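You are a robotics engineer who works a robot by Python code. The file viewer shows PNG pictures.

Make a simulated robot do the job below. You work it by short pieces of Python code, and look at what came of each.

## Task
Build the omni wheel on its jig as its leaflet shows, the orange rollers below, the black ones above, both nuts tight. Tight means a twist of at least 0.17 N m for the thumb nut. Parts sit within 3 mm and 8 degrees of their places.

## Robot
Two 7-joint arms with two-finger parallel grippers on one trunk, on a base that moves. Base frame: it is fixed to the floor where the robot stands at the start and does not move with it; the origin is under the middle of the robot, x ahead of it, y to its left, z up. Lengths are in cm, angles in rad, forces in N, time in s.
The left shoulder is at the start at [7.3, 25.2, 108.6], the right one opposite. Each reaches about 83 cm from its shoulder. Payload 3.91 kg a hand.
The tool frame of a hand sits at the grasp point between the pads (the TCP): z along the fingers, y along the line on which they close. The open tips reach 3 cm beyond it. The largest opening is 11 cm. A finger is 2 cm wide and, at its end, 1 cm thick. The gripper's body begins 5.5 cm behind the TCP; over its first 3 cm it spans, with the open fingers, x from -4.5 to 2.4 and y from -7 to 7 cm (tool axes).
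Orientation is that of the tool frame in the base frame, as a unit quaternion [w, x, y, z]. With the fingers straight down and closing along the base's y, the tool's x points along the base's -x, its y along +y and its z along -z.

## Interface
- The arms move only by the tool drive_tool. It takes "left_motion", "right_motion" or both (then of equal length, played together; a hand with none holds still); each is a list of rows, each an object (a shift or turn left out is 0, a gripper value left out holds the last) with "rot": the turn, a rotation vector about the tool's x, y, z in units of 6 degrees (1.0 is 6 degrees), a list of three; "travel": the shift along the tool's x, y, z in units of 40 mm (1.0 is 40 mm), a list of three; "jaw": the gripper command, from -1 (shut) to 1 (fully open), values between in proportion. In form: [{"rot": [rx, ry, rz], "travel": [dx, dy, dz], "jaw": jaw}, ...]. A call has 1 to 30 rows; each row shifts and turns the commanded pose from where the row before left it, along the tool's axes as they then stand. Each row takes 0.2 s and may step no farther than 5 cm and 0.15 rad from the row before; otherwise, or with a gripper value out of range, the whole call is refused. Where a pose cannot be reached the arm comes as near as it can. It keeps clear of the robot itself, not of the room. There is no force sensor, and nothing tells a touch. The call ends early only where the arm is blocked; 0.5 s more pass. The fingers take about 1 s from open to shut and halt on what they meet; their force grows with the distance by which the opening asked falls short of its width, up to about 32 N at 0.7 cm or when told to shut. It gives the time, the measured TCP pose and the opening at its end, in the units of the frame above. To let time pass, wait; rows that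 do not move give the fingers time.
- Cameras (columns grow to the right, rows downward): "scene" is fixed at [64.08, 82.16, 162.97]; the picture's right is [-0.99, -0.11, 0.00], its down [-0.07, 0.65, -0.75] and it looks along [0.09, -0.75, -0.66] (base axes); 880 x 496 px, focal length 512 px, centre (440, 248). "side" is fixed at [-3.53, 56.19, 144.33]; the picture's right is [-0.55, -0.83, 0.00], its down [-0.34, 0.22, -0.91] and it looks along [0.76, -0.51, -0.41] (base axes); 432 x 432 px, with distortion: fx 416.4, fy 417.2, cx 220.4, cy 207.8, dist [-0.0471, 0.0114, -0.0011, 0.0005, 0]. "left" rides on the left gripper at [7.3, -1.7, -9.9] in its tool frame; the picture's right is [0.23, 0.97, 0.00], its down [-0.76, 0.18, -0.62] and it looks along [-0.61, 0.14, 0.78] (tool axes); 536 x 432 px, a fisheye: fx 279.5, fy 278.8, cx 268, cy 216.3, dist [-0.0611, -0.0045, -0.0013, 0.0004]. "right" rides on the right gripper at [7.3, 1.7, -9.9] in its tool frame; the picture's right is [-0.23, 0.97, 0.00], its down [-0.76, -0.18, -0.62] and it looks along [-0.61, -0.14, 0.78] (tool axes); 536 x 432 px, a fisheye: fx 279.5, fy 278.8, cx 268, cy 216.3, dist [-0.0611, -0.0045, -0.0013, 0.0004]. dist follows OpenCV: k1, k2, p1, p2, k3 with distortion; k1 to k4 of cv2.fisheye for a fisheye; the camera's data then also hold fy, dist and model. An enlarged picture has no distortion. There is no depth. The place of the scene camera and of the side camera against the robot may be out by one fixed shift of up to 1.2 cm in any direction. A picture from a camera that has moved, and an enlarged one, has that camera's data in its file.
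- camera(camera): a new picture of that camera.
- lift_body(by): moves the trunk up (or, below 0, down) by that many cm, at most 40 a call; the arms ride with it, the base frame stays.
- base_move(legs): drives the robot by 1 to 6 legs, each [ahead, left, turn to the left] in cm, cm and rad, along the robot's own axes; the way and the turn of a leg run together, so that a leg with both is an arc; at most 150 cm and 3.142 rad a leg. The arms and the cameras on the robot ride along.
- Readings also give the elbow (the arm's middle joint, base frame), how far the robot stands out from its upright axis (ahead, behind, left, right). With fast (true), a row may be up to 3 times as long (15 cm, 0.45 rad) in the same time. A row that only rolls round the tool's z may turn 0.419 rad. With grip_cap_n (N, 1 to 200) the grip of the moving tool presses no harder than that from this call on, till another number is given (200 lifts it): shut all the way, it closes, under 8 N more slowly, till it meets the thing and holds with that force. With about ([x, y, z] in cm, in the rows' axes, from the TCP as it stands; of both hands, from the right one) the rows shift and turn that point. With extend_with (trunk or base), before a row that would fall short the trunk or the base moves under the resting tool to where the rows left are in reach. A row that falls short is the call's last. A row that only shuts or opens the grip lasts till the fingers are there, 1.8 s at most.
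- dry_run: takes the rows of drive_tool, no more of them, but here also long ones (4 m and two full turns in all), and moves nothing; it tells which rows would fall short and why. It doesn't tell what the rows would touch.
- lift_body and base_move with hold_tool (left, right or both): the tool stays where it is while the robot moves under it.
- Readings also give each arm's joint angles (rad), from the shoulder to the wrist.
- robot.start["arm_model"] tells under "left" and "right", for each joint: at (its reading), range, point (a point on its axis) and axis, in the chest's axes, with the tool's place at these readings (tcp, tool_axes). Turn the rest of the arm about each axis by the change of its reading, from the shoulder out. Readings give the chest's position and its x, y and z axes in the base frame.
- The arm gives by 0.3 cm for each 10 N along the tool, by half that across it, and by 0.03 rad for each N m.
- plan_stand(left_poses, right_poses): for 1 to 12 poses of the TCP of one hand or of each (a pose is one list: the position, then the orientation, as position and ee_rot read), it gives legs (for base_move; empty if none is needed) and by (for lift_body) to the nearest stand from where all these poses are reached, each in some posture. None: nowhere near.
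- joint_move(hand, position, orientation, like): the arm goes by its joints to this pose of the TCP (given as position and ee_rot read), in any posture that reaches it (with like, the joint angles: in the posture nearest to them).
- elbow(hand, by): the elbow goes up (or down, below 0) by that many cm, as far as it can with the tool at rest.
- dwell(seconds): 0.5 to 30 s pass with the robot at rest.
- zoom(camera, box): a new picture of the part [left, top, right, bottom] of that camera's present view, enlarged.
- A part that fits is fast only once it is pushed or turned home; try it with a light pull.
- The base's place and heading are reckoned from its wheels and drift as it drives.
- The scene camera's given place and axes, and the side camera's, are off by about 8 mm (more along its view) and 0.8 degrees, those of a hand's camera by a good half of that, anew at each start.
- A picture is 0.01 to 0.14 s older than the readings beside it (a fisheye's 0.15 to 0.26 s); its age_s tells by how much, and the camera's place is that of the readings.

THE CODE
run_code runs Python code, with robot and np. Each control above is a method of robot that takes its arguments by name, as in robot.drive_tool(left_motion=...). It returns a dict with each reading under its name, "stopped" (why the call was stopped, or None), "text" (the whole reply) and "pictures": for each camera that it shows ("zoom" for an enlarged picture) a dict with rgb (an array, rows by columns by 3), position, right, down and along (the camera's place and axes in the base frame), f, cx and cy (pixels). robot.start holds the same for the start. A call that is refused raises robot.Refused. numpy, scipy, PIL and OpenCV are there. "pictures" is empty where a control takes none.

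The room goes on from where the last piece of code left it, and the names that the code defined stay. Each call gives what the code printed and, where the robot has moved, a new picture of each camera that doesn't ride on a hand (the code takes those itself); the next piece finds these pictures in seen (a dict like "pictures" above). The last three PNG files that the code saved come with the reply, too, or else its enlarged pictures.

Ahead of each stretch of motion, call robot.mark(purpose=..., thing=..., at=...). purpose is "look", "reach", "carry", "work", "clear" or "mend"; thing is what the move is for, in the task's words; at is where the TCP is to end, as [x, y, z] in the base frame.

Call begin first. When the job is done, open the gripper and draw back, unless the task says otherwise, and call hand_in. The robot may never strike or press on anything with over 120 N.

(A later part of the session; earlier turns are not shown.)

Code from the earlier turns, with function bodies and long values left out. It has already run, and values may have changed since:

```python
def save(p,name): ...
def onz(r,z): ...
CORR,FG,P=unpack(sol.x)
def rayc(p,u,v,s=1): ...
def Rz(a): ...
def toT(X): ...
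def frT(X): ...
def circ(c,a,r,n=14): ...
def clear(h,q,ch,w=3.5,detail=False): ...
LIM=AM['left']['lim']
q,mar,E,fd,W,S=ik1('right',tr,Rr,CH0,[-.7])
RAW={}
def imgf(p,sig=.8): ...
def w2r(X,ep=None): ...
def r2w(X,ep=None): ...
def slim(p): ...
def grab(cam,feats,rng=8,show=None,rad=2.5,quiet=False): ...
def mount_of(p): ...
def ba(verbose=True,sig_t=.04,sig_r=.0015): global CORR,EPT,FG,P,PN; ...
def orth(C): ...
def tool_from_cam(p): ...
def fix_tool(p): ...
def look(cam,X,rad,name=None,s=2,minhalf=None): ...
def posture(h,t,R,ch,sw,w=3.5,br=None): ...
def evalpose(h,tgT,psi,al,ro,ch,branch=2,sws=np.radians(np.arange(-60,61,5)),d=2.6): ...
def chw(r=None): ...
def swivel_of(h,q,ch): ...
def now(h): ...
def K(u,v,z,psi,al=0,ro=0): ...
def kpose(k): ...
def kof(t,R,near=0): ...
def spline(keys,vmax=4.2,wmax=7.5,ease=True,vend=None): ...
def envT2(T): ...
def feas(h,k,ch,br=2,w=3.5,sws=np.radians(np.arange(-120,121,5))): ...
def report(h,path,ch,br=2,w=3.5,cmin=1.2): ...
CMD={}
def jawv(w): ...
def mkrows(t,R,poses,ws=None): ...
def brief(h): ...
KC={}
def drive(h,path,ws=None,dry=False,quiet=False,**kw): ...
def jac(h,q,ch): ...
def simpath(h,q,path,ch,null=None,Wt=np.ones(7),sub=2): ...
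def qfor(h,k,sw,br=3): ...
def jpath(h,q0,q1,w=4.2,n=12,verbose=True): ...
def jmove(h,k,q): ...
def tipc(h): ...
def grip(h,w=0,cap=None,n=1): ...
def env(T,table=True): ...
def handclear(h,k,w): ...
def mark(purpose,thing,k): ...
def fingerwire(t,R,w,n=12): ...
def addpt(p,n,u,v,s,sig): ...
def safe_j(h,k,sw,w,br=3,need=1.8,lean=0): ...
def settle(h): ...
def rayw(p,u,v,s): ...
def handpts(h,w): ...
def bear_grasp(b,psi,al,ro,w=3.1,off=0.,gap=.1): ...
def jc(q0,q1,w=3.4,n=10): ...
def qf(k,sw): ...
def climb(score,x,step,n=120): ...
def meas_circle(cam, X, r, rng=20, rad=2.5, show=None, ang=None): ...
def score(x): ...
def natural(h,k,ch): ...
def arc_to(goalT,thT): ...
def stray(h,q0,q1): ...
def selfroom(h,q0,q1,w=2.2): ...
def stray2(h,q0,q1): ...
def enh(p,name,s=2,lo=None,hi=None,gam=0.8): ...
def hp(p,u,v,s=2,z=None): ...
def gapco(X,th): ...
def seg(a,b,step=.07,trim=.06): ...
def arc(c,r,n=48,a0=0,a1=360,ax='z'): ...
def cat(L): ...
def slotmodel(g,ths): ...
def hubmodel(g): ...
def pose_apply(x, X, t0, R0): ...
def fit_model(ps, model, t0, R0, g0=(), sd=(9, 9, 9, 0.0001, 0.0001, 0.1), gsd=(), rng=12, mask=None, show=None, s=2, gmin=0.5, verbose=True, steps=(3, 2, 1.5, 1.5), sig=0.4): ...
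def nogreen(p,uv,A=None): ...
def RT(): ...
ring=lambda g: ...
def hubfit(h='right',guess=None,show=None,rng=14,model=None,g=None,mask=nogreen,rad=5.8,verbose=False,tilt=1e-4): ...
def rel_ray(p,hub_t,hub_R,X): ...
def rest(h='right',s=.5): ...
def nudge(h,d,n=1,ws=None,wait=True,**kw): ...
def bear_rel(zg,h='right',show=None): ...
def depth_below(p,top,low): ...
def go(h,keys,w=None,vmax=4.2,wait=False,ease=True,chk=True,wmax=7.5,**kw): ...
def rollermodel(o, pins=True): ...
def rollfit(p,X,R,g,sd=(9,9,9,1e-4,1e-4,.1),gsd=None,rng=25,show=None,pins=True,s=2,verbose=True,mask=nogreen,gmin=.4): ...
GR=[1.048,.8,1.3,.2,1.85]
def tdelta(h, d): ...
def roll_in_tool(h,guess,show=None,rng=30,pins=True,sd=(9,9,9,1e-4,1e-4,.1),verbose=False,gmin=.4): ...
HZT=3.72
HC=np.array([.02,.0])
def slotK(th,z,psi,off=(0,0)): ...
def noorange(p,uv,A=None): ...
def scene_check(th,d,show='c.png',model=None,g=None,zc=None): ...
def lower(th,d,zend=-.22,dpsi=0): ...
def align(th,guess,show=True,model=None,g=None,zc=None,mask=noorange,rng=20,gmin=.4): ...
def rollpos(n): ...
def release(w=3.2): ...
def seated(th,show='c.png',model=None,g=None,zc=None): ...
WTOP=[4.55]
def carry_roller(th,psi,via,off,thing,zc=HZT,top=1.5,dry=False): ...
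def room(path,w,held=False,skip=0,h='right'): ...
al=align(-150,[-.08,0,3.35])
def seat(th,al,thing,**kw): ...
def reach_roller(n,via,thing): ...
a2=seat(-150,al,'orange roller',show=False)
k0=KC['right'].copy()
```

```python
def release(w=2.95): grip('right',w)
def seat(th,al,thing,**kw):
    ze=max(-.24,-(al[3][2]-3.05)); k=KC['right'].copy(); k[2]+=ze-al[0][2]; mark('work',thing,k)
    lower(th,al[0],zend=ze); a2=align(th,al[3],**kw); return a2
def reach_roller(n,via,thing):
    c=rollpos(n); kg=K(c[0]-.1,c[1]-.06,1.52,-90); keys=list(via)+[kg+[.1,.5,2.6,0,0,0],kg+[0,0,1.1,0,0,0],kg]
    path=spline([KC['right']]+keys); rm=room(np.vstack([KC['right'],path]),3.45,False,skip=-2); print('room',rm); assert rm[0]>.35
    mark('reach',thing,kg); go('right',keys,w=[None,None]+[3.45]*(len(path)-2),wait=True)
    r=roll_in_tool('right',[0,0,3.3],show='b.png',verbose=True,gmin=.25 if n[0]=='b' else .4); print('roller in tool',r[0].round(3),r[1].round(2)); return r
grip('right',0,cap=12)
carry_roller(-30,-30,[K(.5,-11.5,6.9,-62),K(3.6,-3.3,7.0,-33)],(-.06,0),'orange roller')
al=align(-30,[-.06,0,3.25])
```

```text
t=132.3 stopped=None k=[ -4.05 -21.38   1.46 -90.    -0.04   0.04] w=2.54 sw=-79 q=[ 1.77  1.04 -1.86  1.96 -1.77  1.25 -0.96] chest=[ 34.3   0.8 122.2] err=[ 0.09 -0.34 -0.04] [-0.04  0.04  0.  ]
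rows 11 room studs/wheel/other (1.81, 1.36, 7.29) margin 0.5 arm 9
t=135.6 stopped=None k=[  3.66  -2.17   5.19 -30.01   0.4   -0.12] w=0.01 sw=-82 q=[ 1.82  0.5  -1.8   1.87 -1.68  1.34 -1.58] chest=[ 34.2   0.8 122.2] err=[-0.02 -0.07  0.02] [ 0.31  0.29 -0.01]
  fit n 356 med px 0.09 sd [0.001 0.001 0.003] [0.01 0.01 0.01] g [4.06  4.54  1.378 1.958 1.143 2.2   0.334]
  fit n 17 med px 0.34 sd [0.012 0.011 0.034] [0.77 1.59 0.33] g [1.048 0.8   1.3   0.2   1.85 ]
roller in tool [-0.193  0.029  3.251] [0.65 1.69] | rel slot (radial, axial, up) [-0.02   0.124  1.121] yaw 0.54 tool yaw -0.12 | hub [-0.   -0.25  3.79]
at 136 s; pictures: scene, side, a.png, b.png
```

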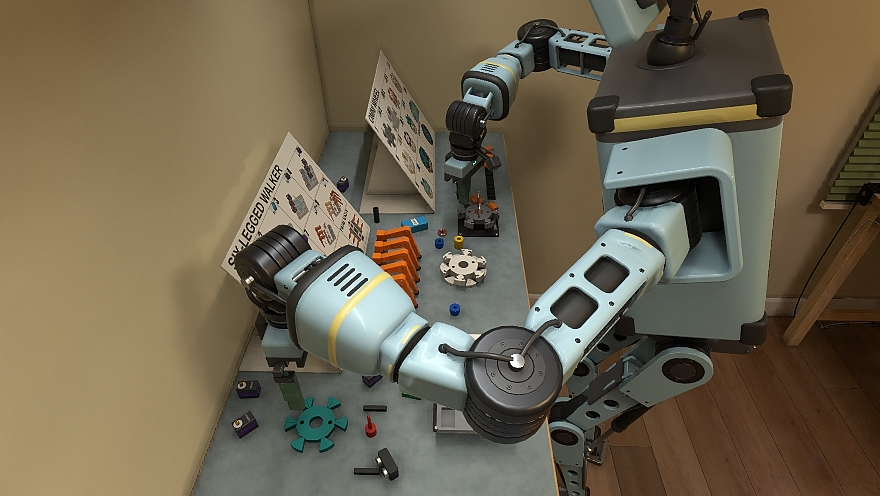

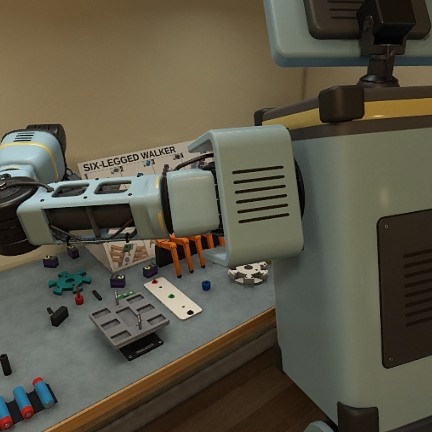

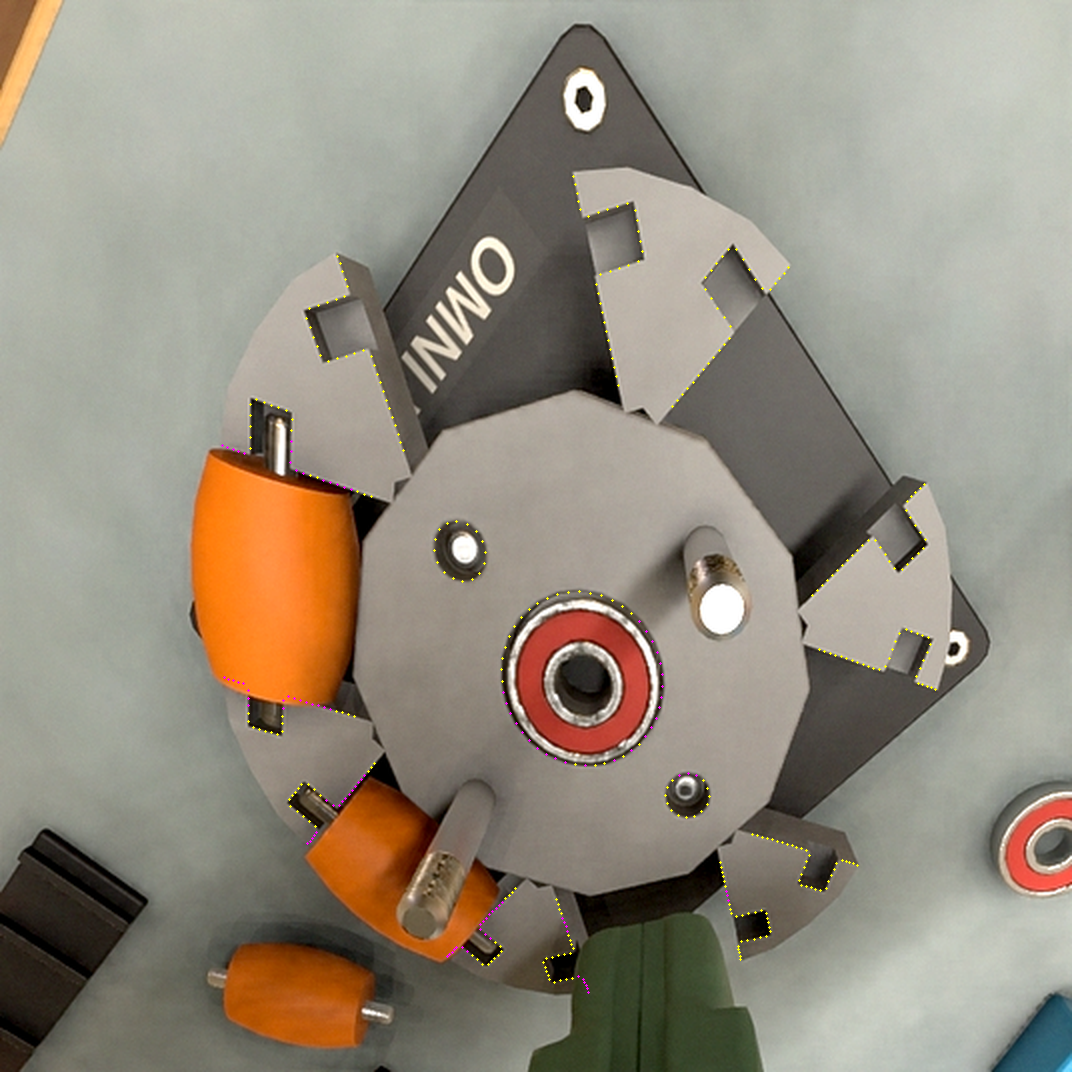

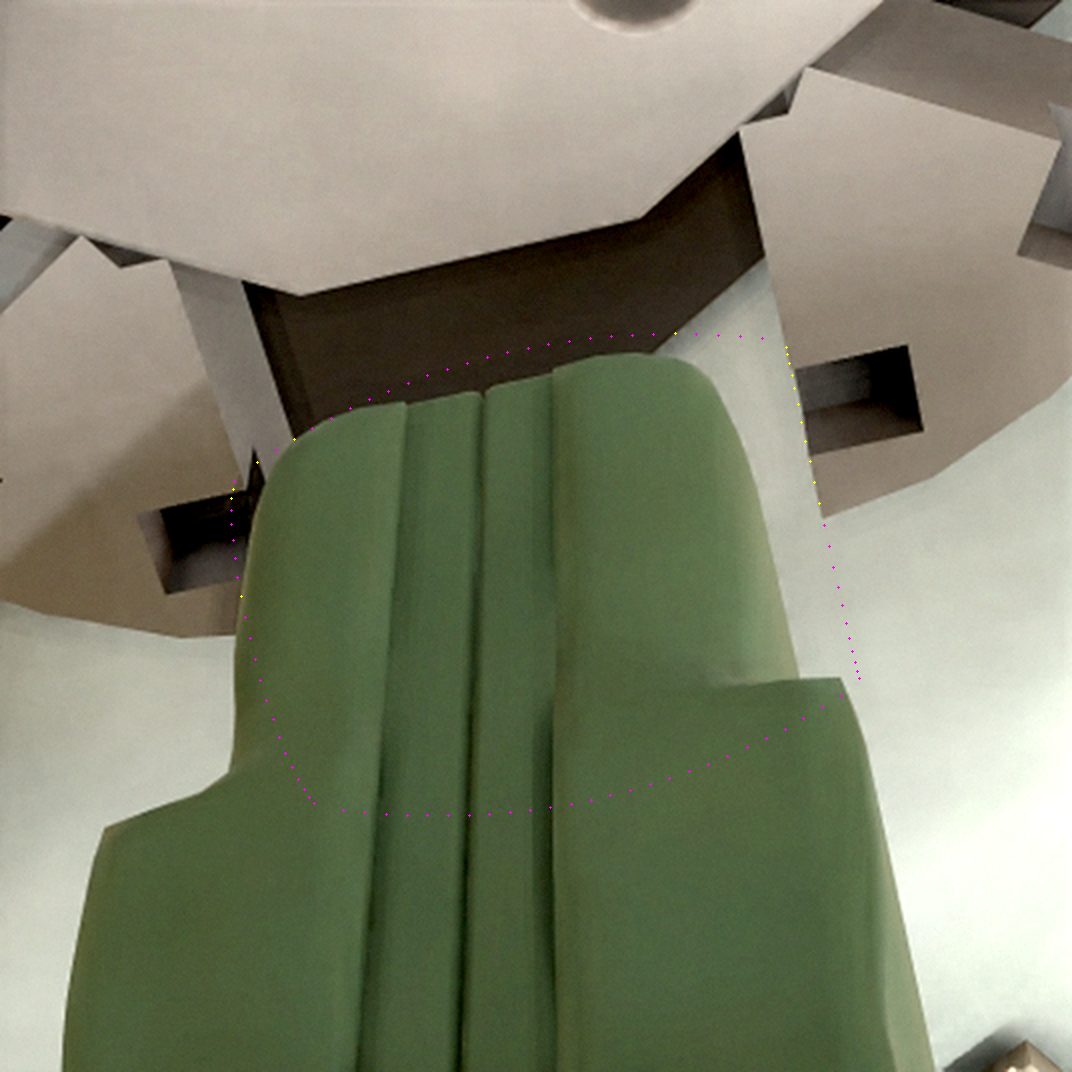

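```python
save(RAW['right'][1],'rt.png')
pa=look('right',w2r(frT([0,-8.7,1])),4.5); enh(pa,'a.png',2)
zs=look('scene',frT([0,-18,1]),12); enh(zs,'c.png',1.4)
```

```text
at 136 s; pictures: rt.png, a.png, c.png
```

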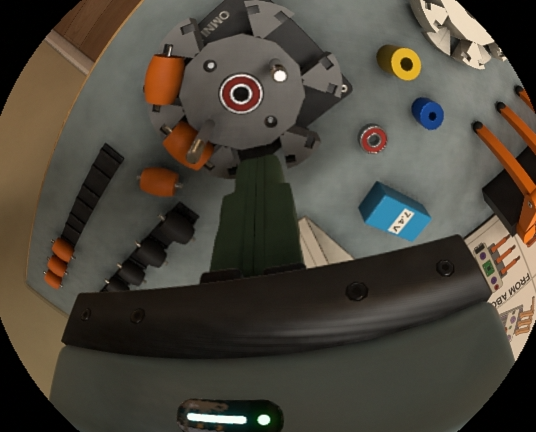

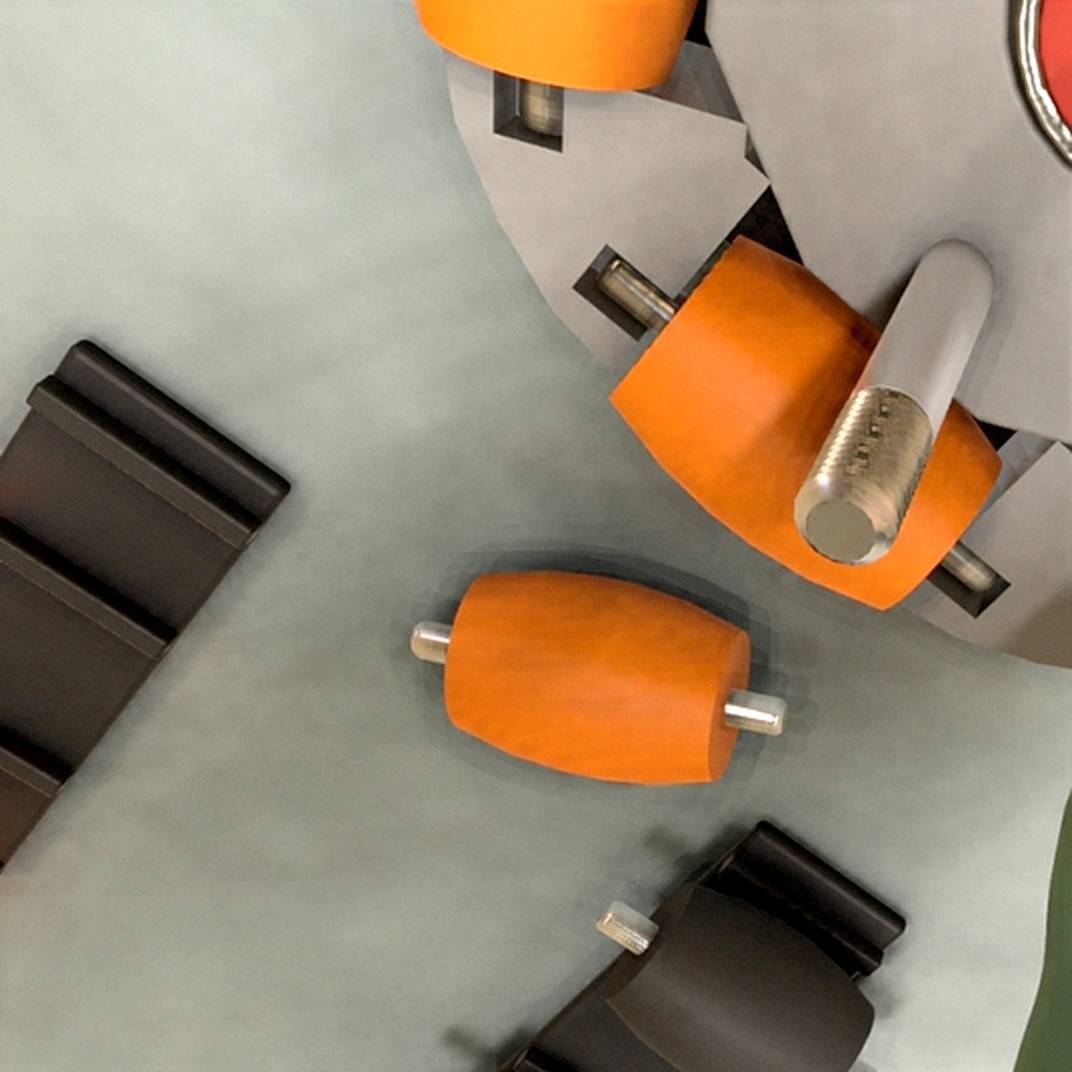

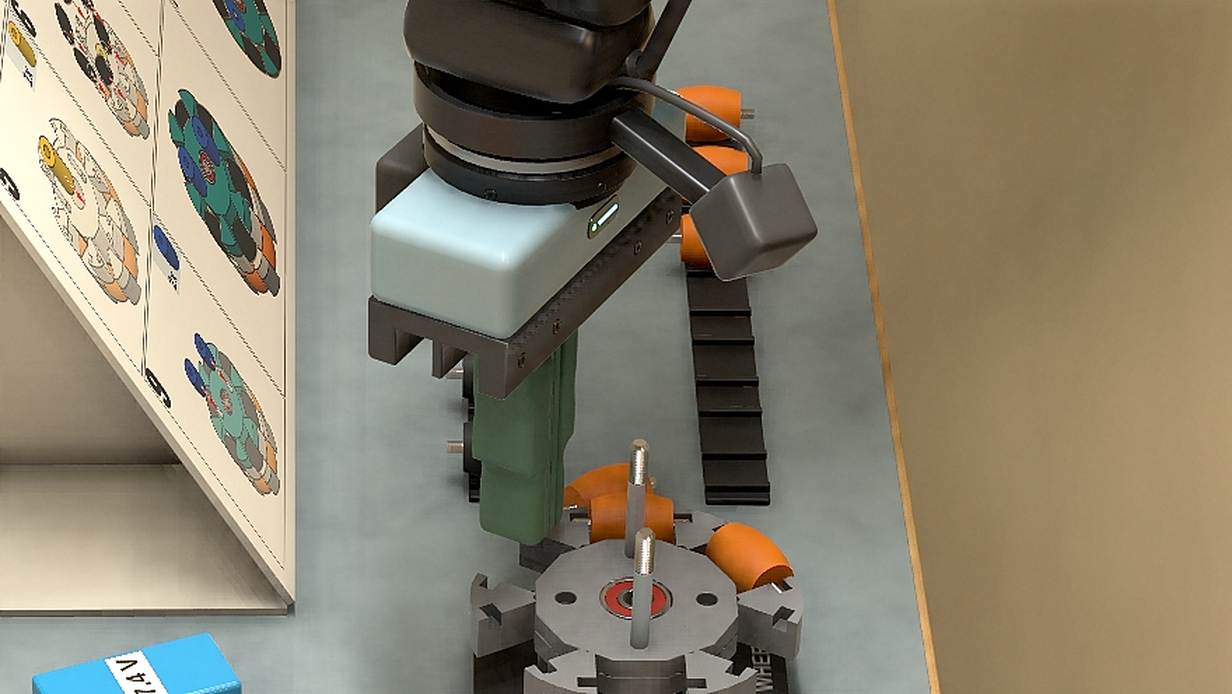

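```python
a=hubfit('right',guess=w2r(frT([0,-.25,3.79])),mask=noorange)
def inhub(X,a): return (X-a[2])@a[3]+np.r_[HC,HZT]
zt_=a[2][2]-HZT+.95
A=onz(rayc(pa,412,638,2),zt_); B=onz(rayc(pa,780,716,2),zt_); print(inhub(A,a),inhub(B,a),np.linalg.norm(A-B))
yaw=np.arctan2(*(B-A)[[1,0]]); X,R,_=rollfit(pa,(A+B)/2,Rz(yaw),GR,sd=(9,9,9,.1,.1,.1),rng=15,show='a.png')
ax=a[3].T@R[:,0]; FR_=inhub(X,a); print(FR_,np.degrees(np.arctan2(ax[1],ax[0])),np.degrees(np.arcsin(ax[2])))
print('b0 pin',inhub(onz(rayc(pa,605,915,2),a[2][2]-HZT+1.22),a),toT(P['b0']))
```

```text
[ -1.184 -10.398   0.95 ] [ 1.982 -8.445  0.95 ] 3.7201915267162526
  fit n 107 med px 0.1 sd [0.004 0.02  0.025] [4.5  3.56 0.24] g [1.048 0.8   1.3   0.2   1.85 ]
[ 0.438 -9.455  0.877] 31.515313140409386 0.40274299110481
b0 pin [  2.13  -11.881   1.22 ] [  2.106 -11.813   1.209]
at 136 s; pictures: a.png
```

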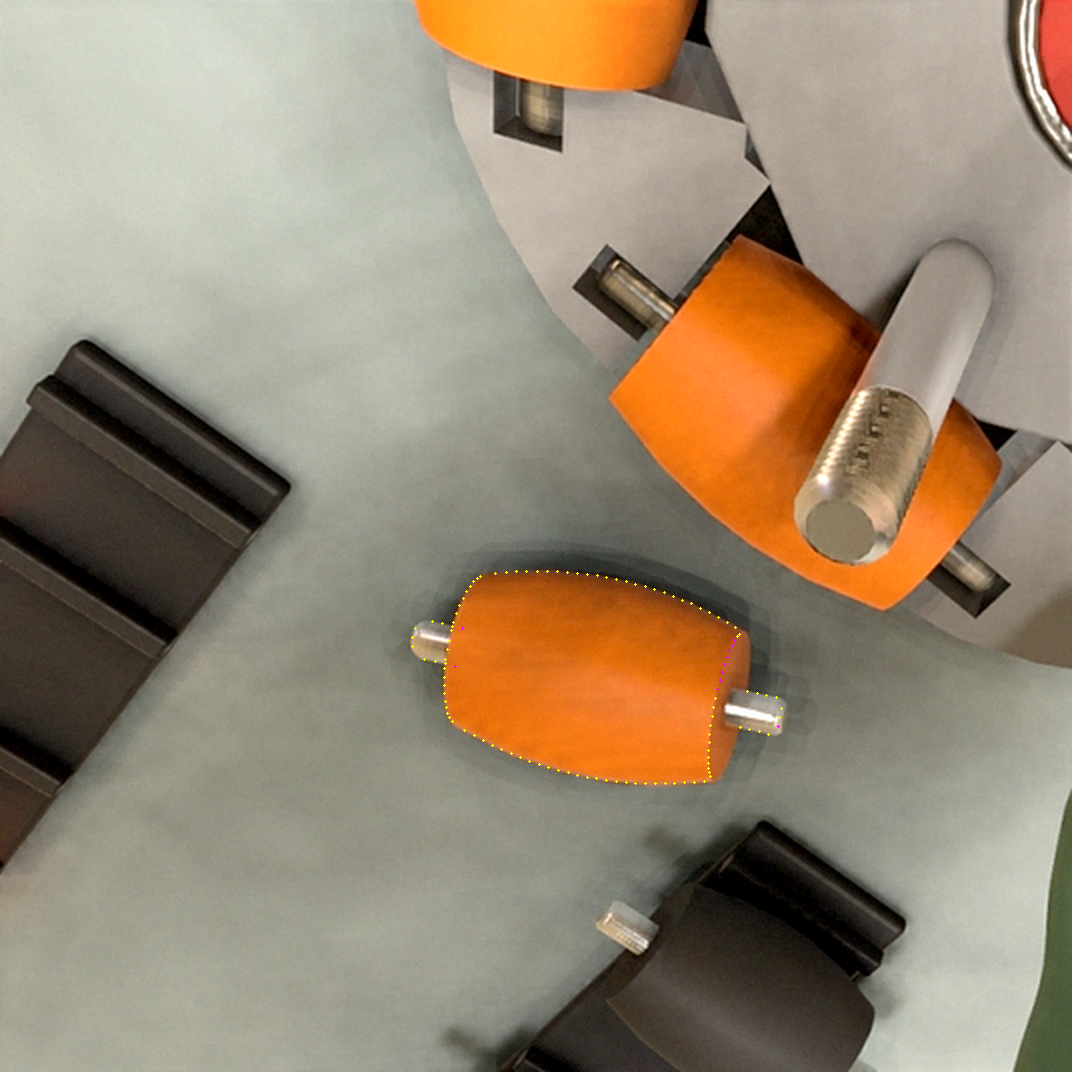

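```python
kg=K(.36,-9.46,1.25,-58.5); k0=KC['right'].copy()
keys=[K(3.2,-3.6,6.0,-35),K(1.2,-8.3,5.6,-52),kg+[0,0,2.2,0,0,0],kg+[0,0,.9,0,0,0],kg]
path=spline([k0]+keys); print(room(np.vstack([k0,path]),3.6))
mark('mend','orange roller',kg); go('right',keys,w=3.6,wait=True)
r=roll_in_tool('right',[0,0,3.3],show='b.png',verbose=True,sd=(9,9,9,.03,.03,.1)); print('roller in tool',r[0].round(3),r[1].round(2))
zs=look('scene',frT([.4,-9.4,2]),3,minhalf=12); enh(zs,'c.png',1.3)
```

```text
(1.71, 0.9, 7.27)
t=137.9 stopped=None k=[  0.42  -9.63   1.25 -58.33  -0.01   0.  ] w=3.58 sw=-81 q=[ 1.77  0.72 -1.86  1.94 -1.78  1.27 -1.21] chest=[ 34.3   0.8 122.2] err=[ 0.06 -0.17  0.  ] [-0.01 -0.    0.17]
  fit n 108 med px 0.26 sd [0.002 0.007 0.012] [0.5  0.5  0.12] g [1.048 0.8   1.3   0.2   1.85 ]
roller in tool [-0.081  0.008  3.311] [-0.82  1.3 ]
at 138 s; pictures: scene, side, b.png, c.png
```

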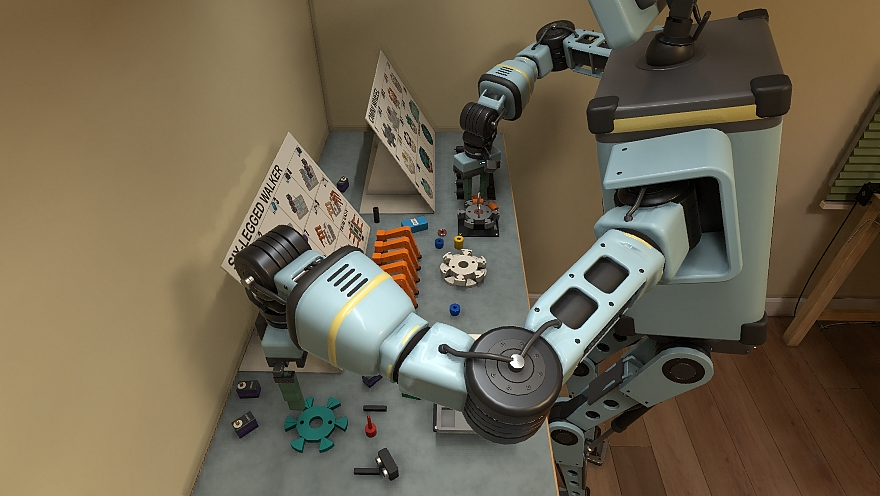

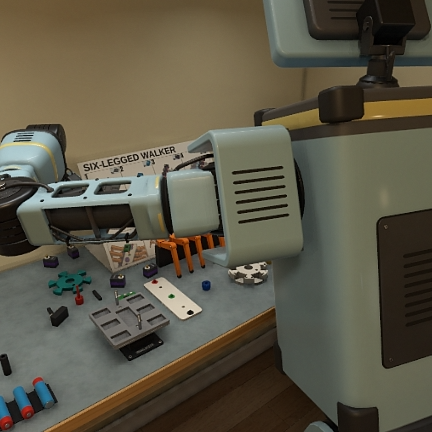

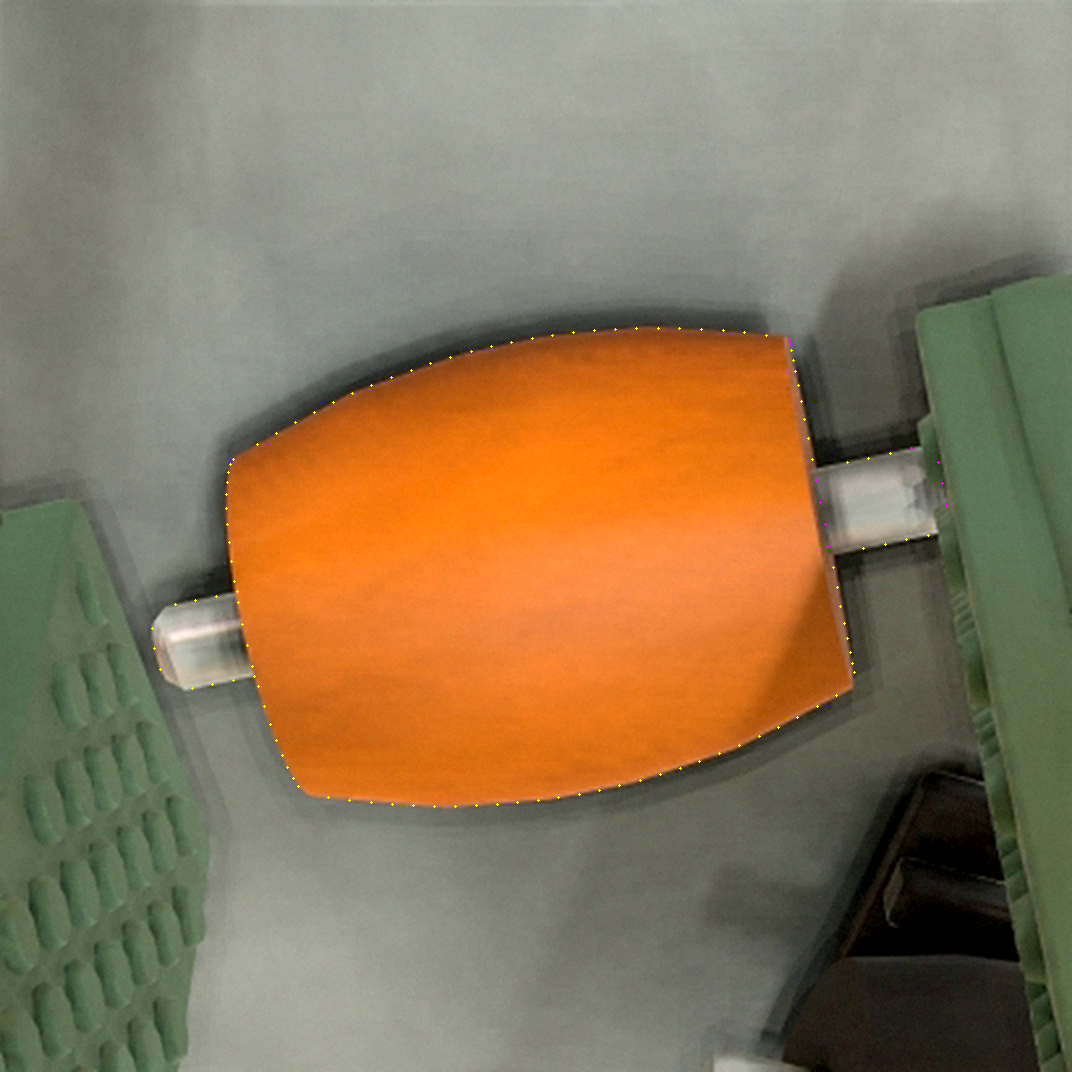

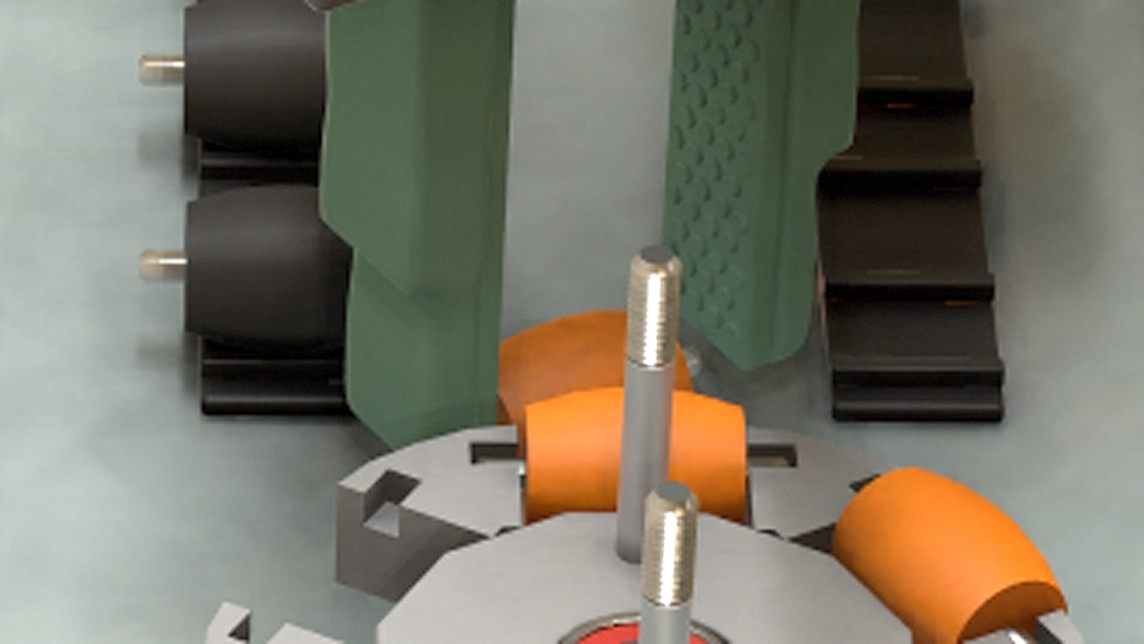

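```python
grip('right',0,cap=20); rest(); brief('right')
r=roll_in_tool('right',[0,0,3.3],show='b.png',verbose=True,pins=False,sd=(9,9,9,.05,.05,.1)); print('roller in tool',r[0].round(3),r[1].round(2))
```

```text
t=138.7 stopped=None k=[  0.42  -9.63   1.25 -58.33  -0.01   0.  ] w=2.5 sw=-81 q=[ 1.77  0.72 -1.86  1.94 -1.78  1.27 -1.21] chest=[ 34.3   0.8 122.2] err=[ 0.06 -0.17  0.  ] [-0.01 -0.    0.17]
t=139.2 stopped=None k=[  0.42  -9.63   1.25 -58.33  -0.01   0.  ] w=2.5 sw=-81 q=[ 1.77  0.72 -1.86  1.94 -1.78  1.27 -1.21] chest=[ 34.3   0.8 122.2] err=[ 0.06 -0.17  0.  ] [-0.01 -0.    0.17]
  fit n 63 med px 0.2 sd [0.002 0.006 0.011] [2.26 1.79 0.21] g [1.048 0.8   1.3   0.2   1.85 ]
roller in tool [-0.138  0.004  3.408] [-0.14 -0.01]
at 139 s; pictures: scene, side, b.png
```

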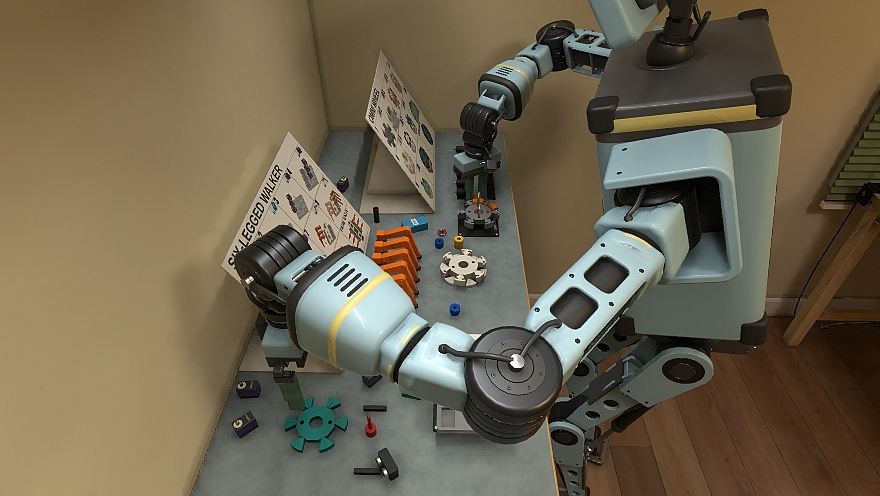

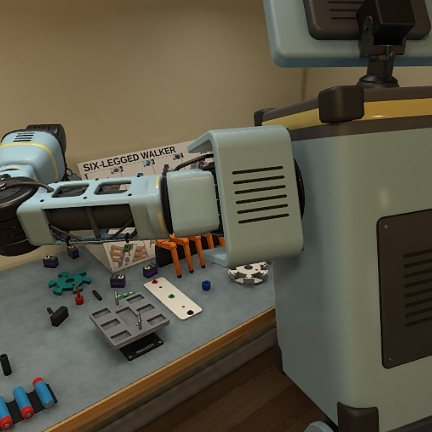

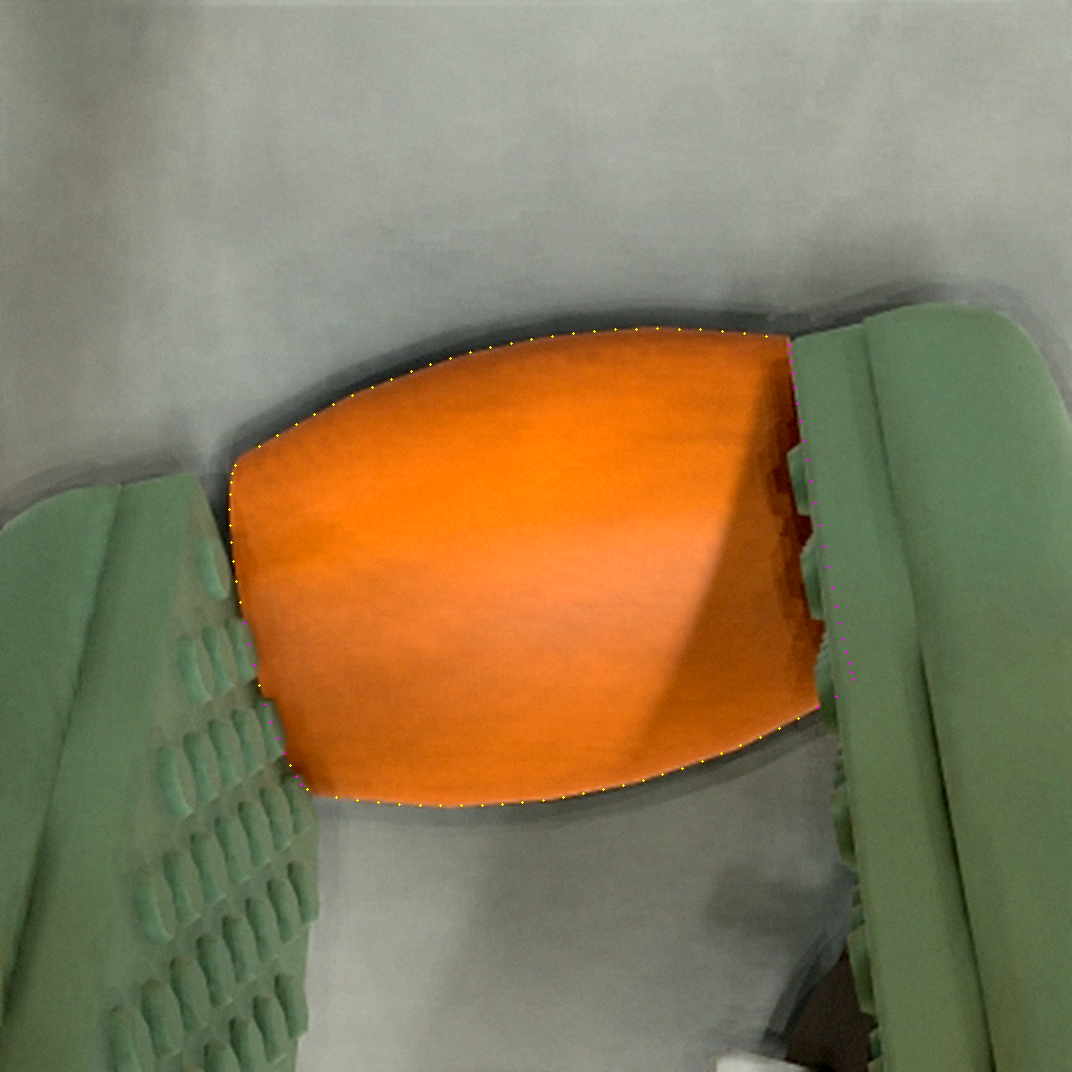

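```python
def carry_roller(th,psi,via,off,thing,zc=HZT,top=1.5,dry=False,vmax=3.2,wmax=6):
    k0=KC['right'].copy(); kh=slotK(th,zc+1.45,psi,off); keys=[k0+[0,.1,2,0,0,0]]+list(via)+[kh+[0,0,top-.7,0,0,0],kh]
    path=spline([k0]+keys,vmax=vmax,wmax=wmax); rm=room(np.vstack([k0,path]),2.6,True,skip=3); Q=simpath('right',np.array(S['right_joint angles']),path,chw())
    print('rows',len(path),'room studs/wheel/other',rm,'margin',np.minimum(Q-LIM[:,0],LIM[:,1]-Q).min().round(2),'arm',min(min(clear('right',q,chw(),2.6,True).get(n,9) for n in env(np.zeros((1,3)),False) if n not in('jig','rol')) for q in Q[2::2]))
    if dry: print(path.round(1)); return
    assert rm[0]>.45 and rm[1]>.1
    mark('carry',thing,slotK(th,zc+.1,psi,off)); go('right',keys,wait=True,vmax=vmax,wmax=wmax)
    assert S['right_width']>2.3,'lost'
carry_roller(-30,-30,[K(1.3,-8.2,6.2,-52),K(3.4,-3.3,7.0,-33)],(-.1,0),'orange roller')
al=align(-30,[-.1,0,3.35])
```

```text
rows 8 room studs/wheel/other (1.77, 1.05, 7.33) margin 0.54 arm 9
t=141.7 stopped=None k=[  3.72  -2.3    5.28 -29.98   0.01   0.03] w=2.5 sw=-82 q=[ 1.83  0.5  -1.81  1.87 -1.68  1.34 -1.58] chest=[ 34.3   0.8 122.1] err=[ 0.06 -0.2   0.11] [-0.02  0.02  0.02]
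  fit n 320 med px 0.09 sd [0.001 0.001 0.004] [0.01 0.01 0.01] g [4.06  4.54  1.378 1.958 1.143 2.2   0.334]
  fit n 66 med px 0.22 sd [0.004 0.004 0.009] [0.74 1.58 0.18] g [1.048 0.8   1.3   0.2   1.85 ]
roller in tool [-0.153 -0.002  3.437] [ 0.09 -0.31] | rel slot (radial, axial, up) [0.017 0.088 1.022] yaw -0.07 tool yaw -0.17 | hub [ 0.03 -0.35  3.75]
at 142 s; pictures: scene, side, a.png, b.png
```

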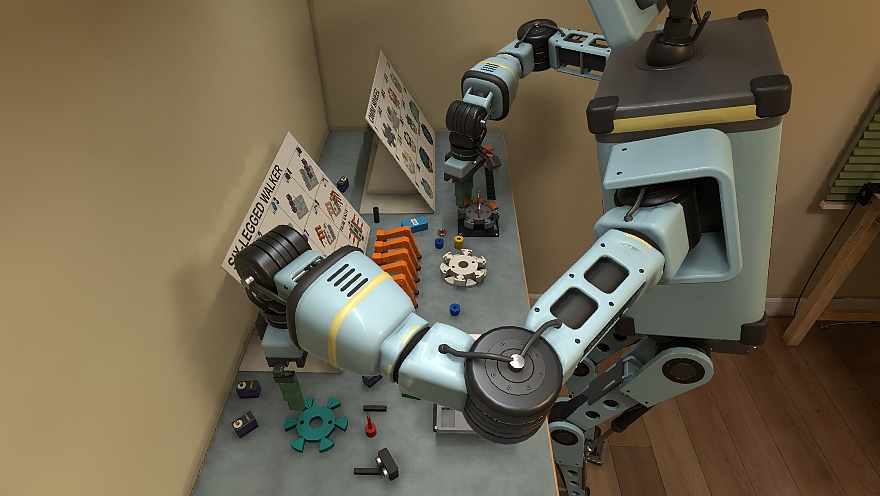

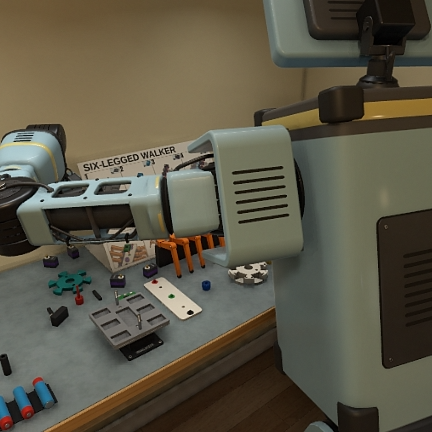

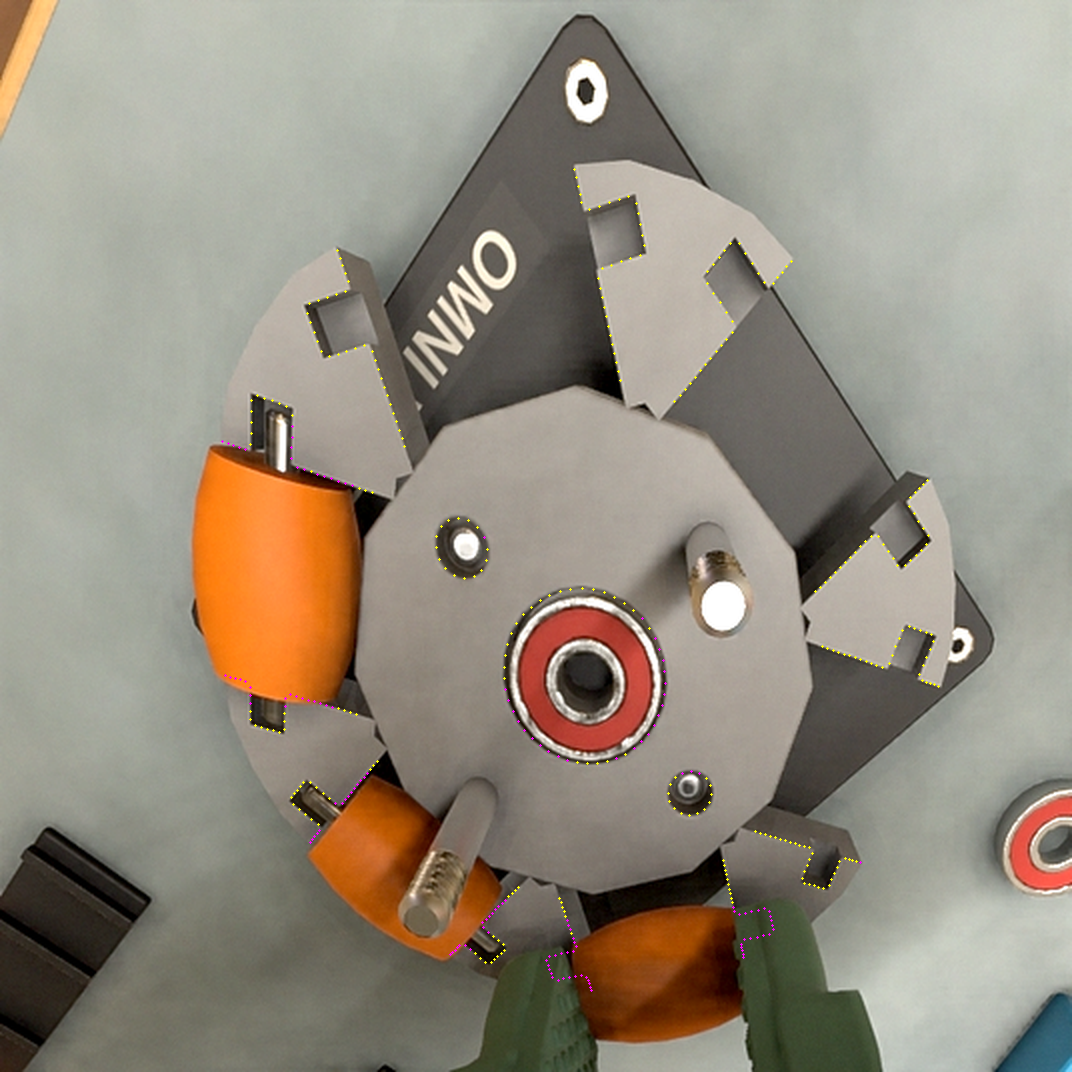

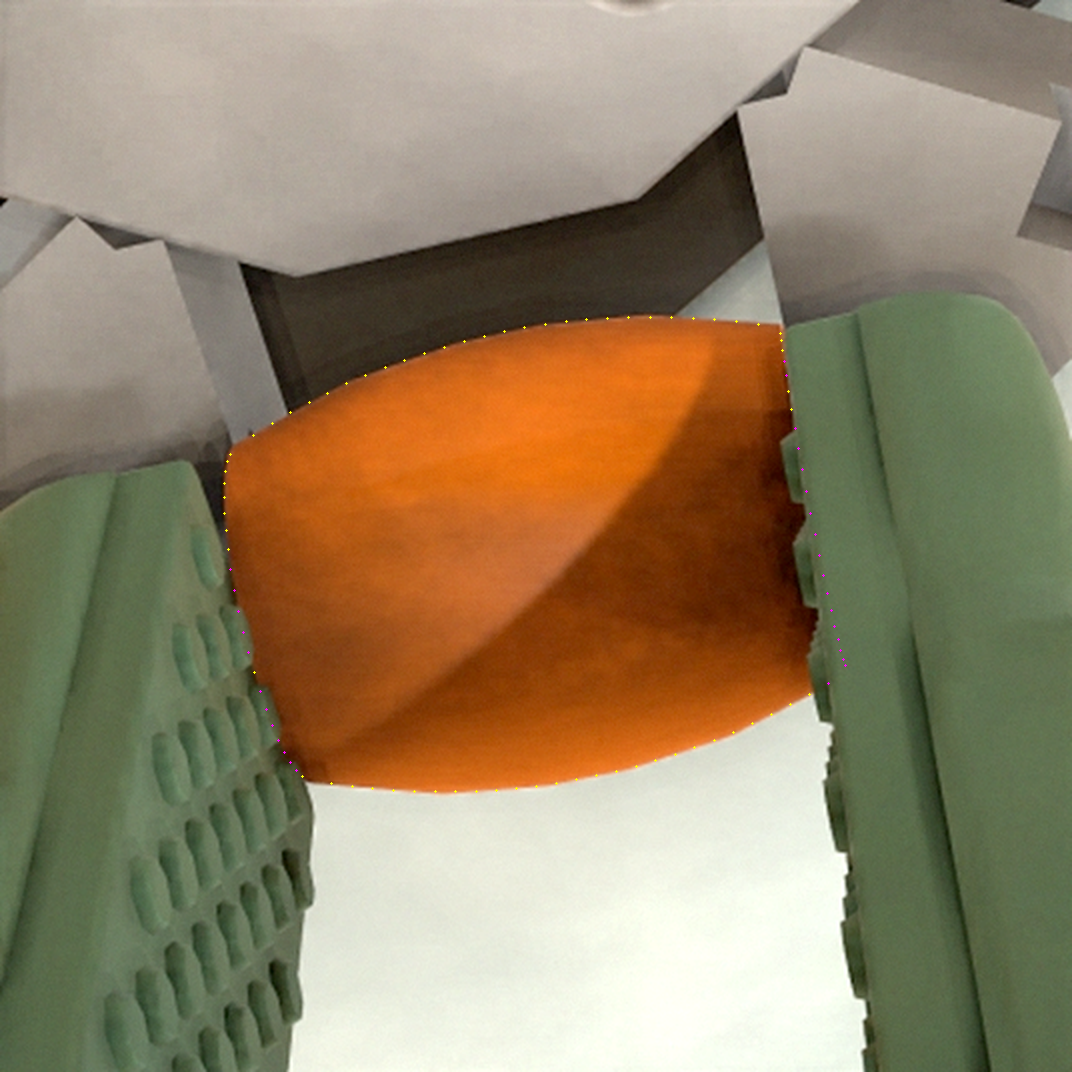

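```python
def align(th,guess,show=True,model=None,g=None,zc=None,mask=noorange,rng=20,gmin=.4,zsd=1e-3):
    X=w2r(frT([*HC,HZT if zc is None else zc]))+(now('right')[0]-CMD['right'][0] if 'right' in CMD else 0)*np.array([.7,.7,0])
    a=hubfit('right',guess=X,mask=mask,show='a.png' if show else None,verbose=True,rng=rng,model=model,g=g)
    r=roll_in_tool('right',guess,pins=False,show='b.png' if show else None,rng=10,verbose=True,gmin=gmin,sd=(9,9,zsd,.03,.03,.02))
    Q=a[3]@Rz(np.radians(th)); d=(r[2]-a[2])@Q-[4.3,0,0]; ax=Q.T@r[3][:,0]; ax*=np.sign(ax[1]); yaw=np.degrees(np.arctan2(-ax[0],ax[1]))
    tt,RR=a[4]['tool']['right']; ty=Q.T@RR[:,1]; ty*=np.sign(ty[1]); tyaw=np.degrees(np.arctan2(-ty[0],ty[1]))
    print('roller in tool',r[0].round(3),r[1].round(2),'| rel slot (radial, axial, up)',d.round(3),'yaw',round(yaw,2),'tool yaw',round(tyaw,2),'| hub',toT(r2w(a[2])).round(2))
    return d,yaw,tyaw,r[0]
al=align(-30,[-.11,0,3.36],show=False)
a2=seat(-30,al,'orange roller',show=False)
assert a2[0][2]<-.1
mark('clear','orange roller',KC['right']+[0,0,1.8,0,0,0]); release(); k0=KC['right'].copy()
r=reach_roller('o3',[k0+[0,0,1.6,0,0,0],K(1.5,-10,6.2,-52),K(-3.4,-21.5,5.2,-84)],'orange roller'); seated([-90,-150,-30])
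```

```text
fit n 320 med px 0.09 sd [0.001 0.001 0.004] [0.01 0.01 0.01] g [4.06  4.54  1.378 1.958 1.143 2.2   0.334]
  fit n 62 med px 0.35 sd [0.002 0.003 0.001] [0.32 0.47 0.21] g [1.048 0.8   1.3   0.2   1.85 ]
roller in tool [-0.108  0.015  3.36 ] [ 0.58 -1.15] | rel slot (radial, axial, up) [-0.027  0.105  1.098] yaw 0.42 tool yaw -0.17 | hub [ 0.03 -0.35  3.75]
t=143.2 stopped=None k=[  3.79  -2.3    3.89 -30.07   0.04   0.05] w=2.5 sw=-82 q=[ 1.81  0.5  -1.82  1.86 -1.7   1.32 -1.58] chest=[ 34.3   0.8 122.2] err=[ 0.16 -0.1   0.06] [-0.02  0.05 -0.07]
  fit n 304 med px 0.09 sd [0.001 0.001 0.003] [0.01 0.01 0.01] g [4.06  4.54  1.378 1.958 1.143 2.2   0.334]
  fit n 47 med px 0.23 sd [0.002 0.003 0.001] [0.77 1.59 0.27] g [1.048 0.8   1.3   0.2   1.85 ]
roller in tool [-0.098  0.024  3.36 ] [ 0.48 -0.32] | rel slot (radial, axial, up) [-0.047  0.096 -0.2  ] yaw 0.5 tool yaw 0.01 | hub [ 0.16 -0.27  3.65]
t=143.8 stopped=None k=[  3.69  -2.28   3.75 -30.07   0.    -0.04] w=2.91 sw=-82 q=[ 1.81  0.5  -1.82  1.86 -1.7   1.32 -1.58] chest=[ 34.3   0.8 122.1] err=[ 0.07 -0.08 -0.08] [ 0.03 -0.02 -0.07]
room (1.68, 1.58, 6.89)
t=147.0 stopped=None k=[ -3.96 -25.72   1.55 -89.78  -0.09  -0.09] w=3.41 sw=-78 q=[ 1.77  1.1  -1.85  1.88 -1.73  1.24 -1.11] chest=[ 34.2   0.8 122.2] err=[ 0.15 -0.33  0.03] [-0.09 -0.09  0.22]
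  fit n 108 med px 0.22 sd [0.001 0.004 0.007] [0.01 0.01 0.06] g [1.048 0.8   1.3   0.2   1.85 ]
roller in tool [0.037 0.029 3.323] [-0.13 -0.  ]
at 147 s; pictures: scene, side, b.png, c.png
```

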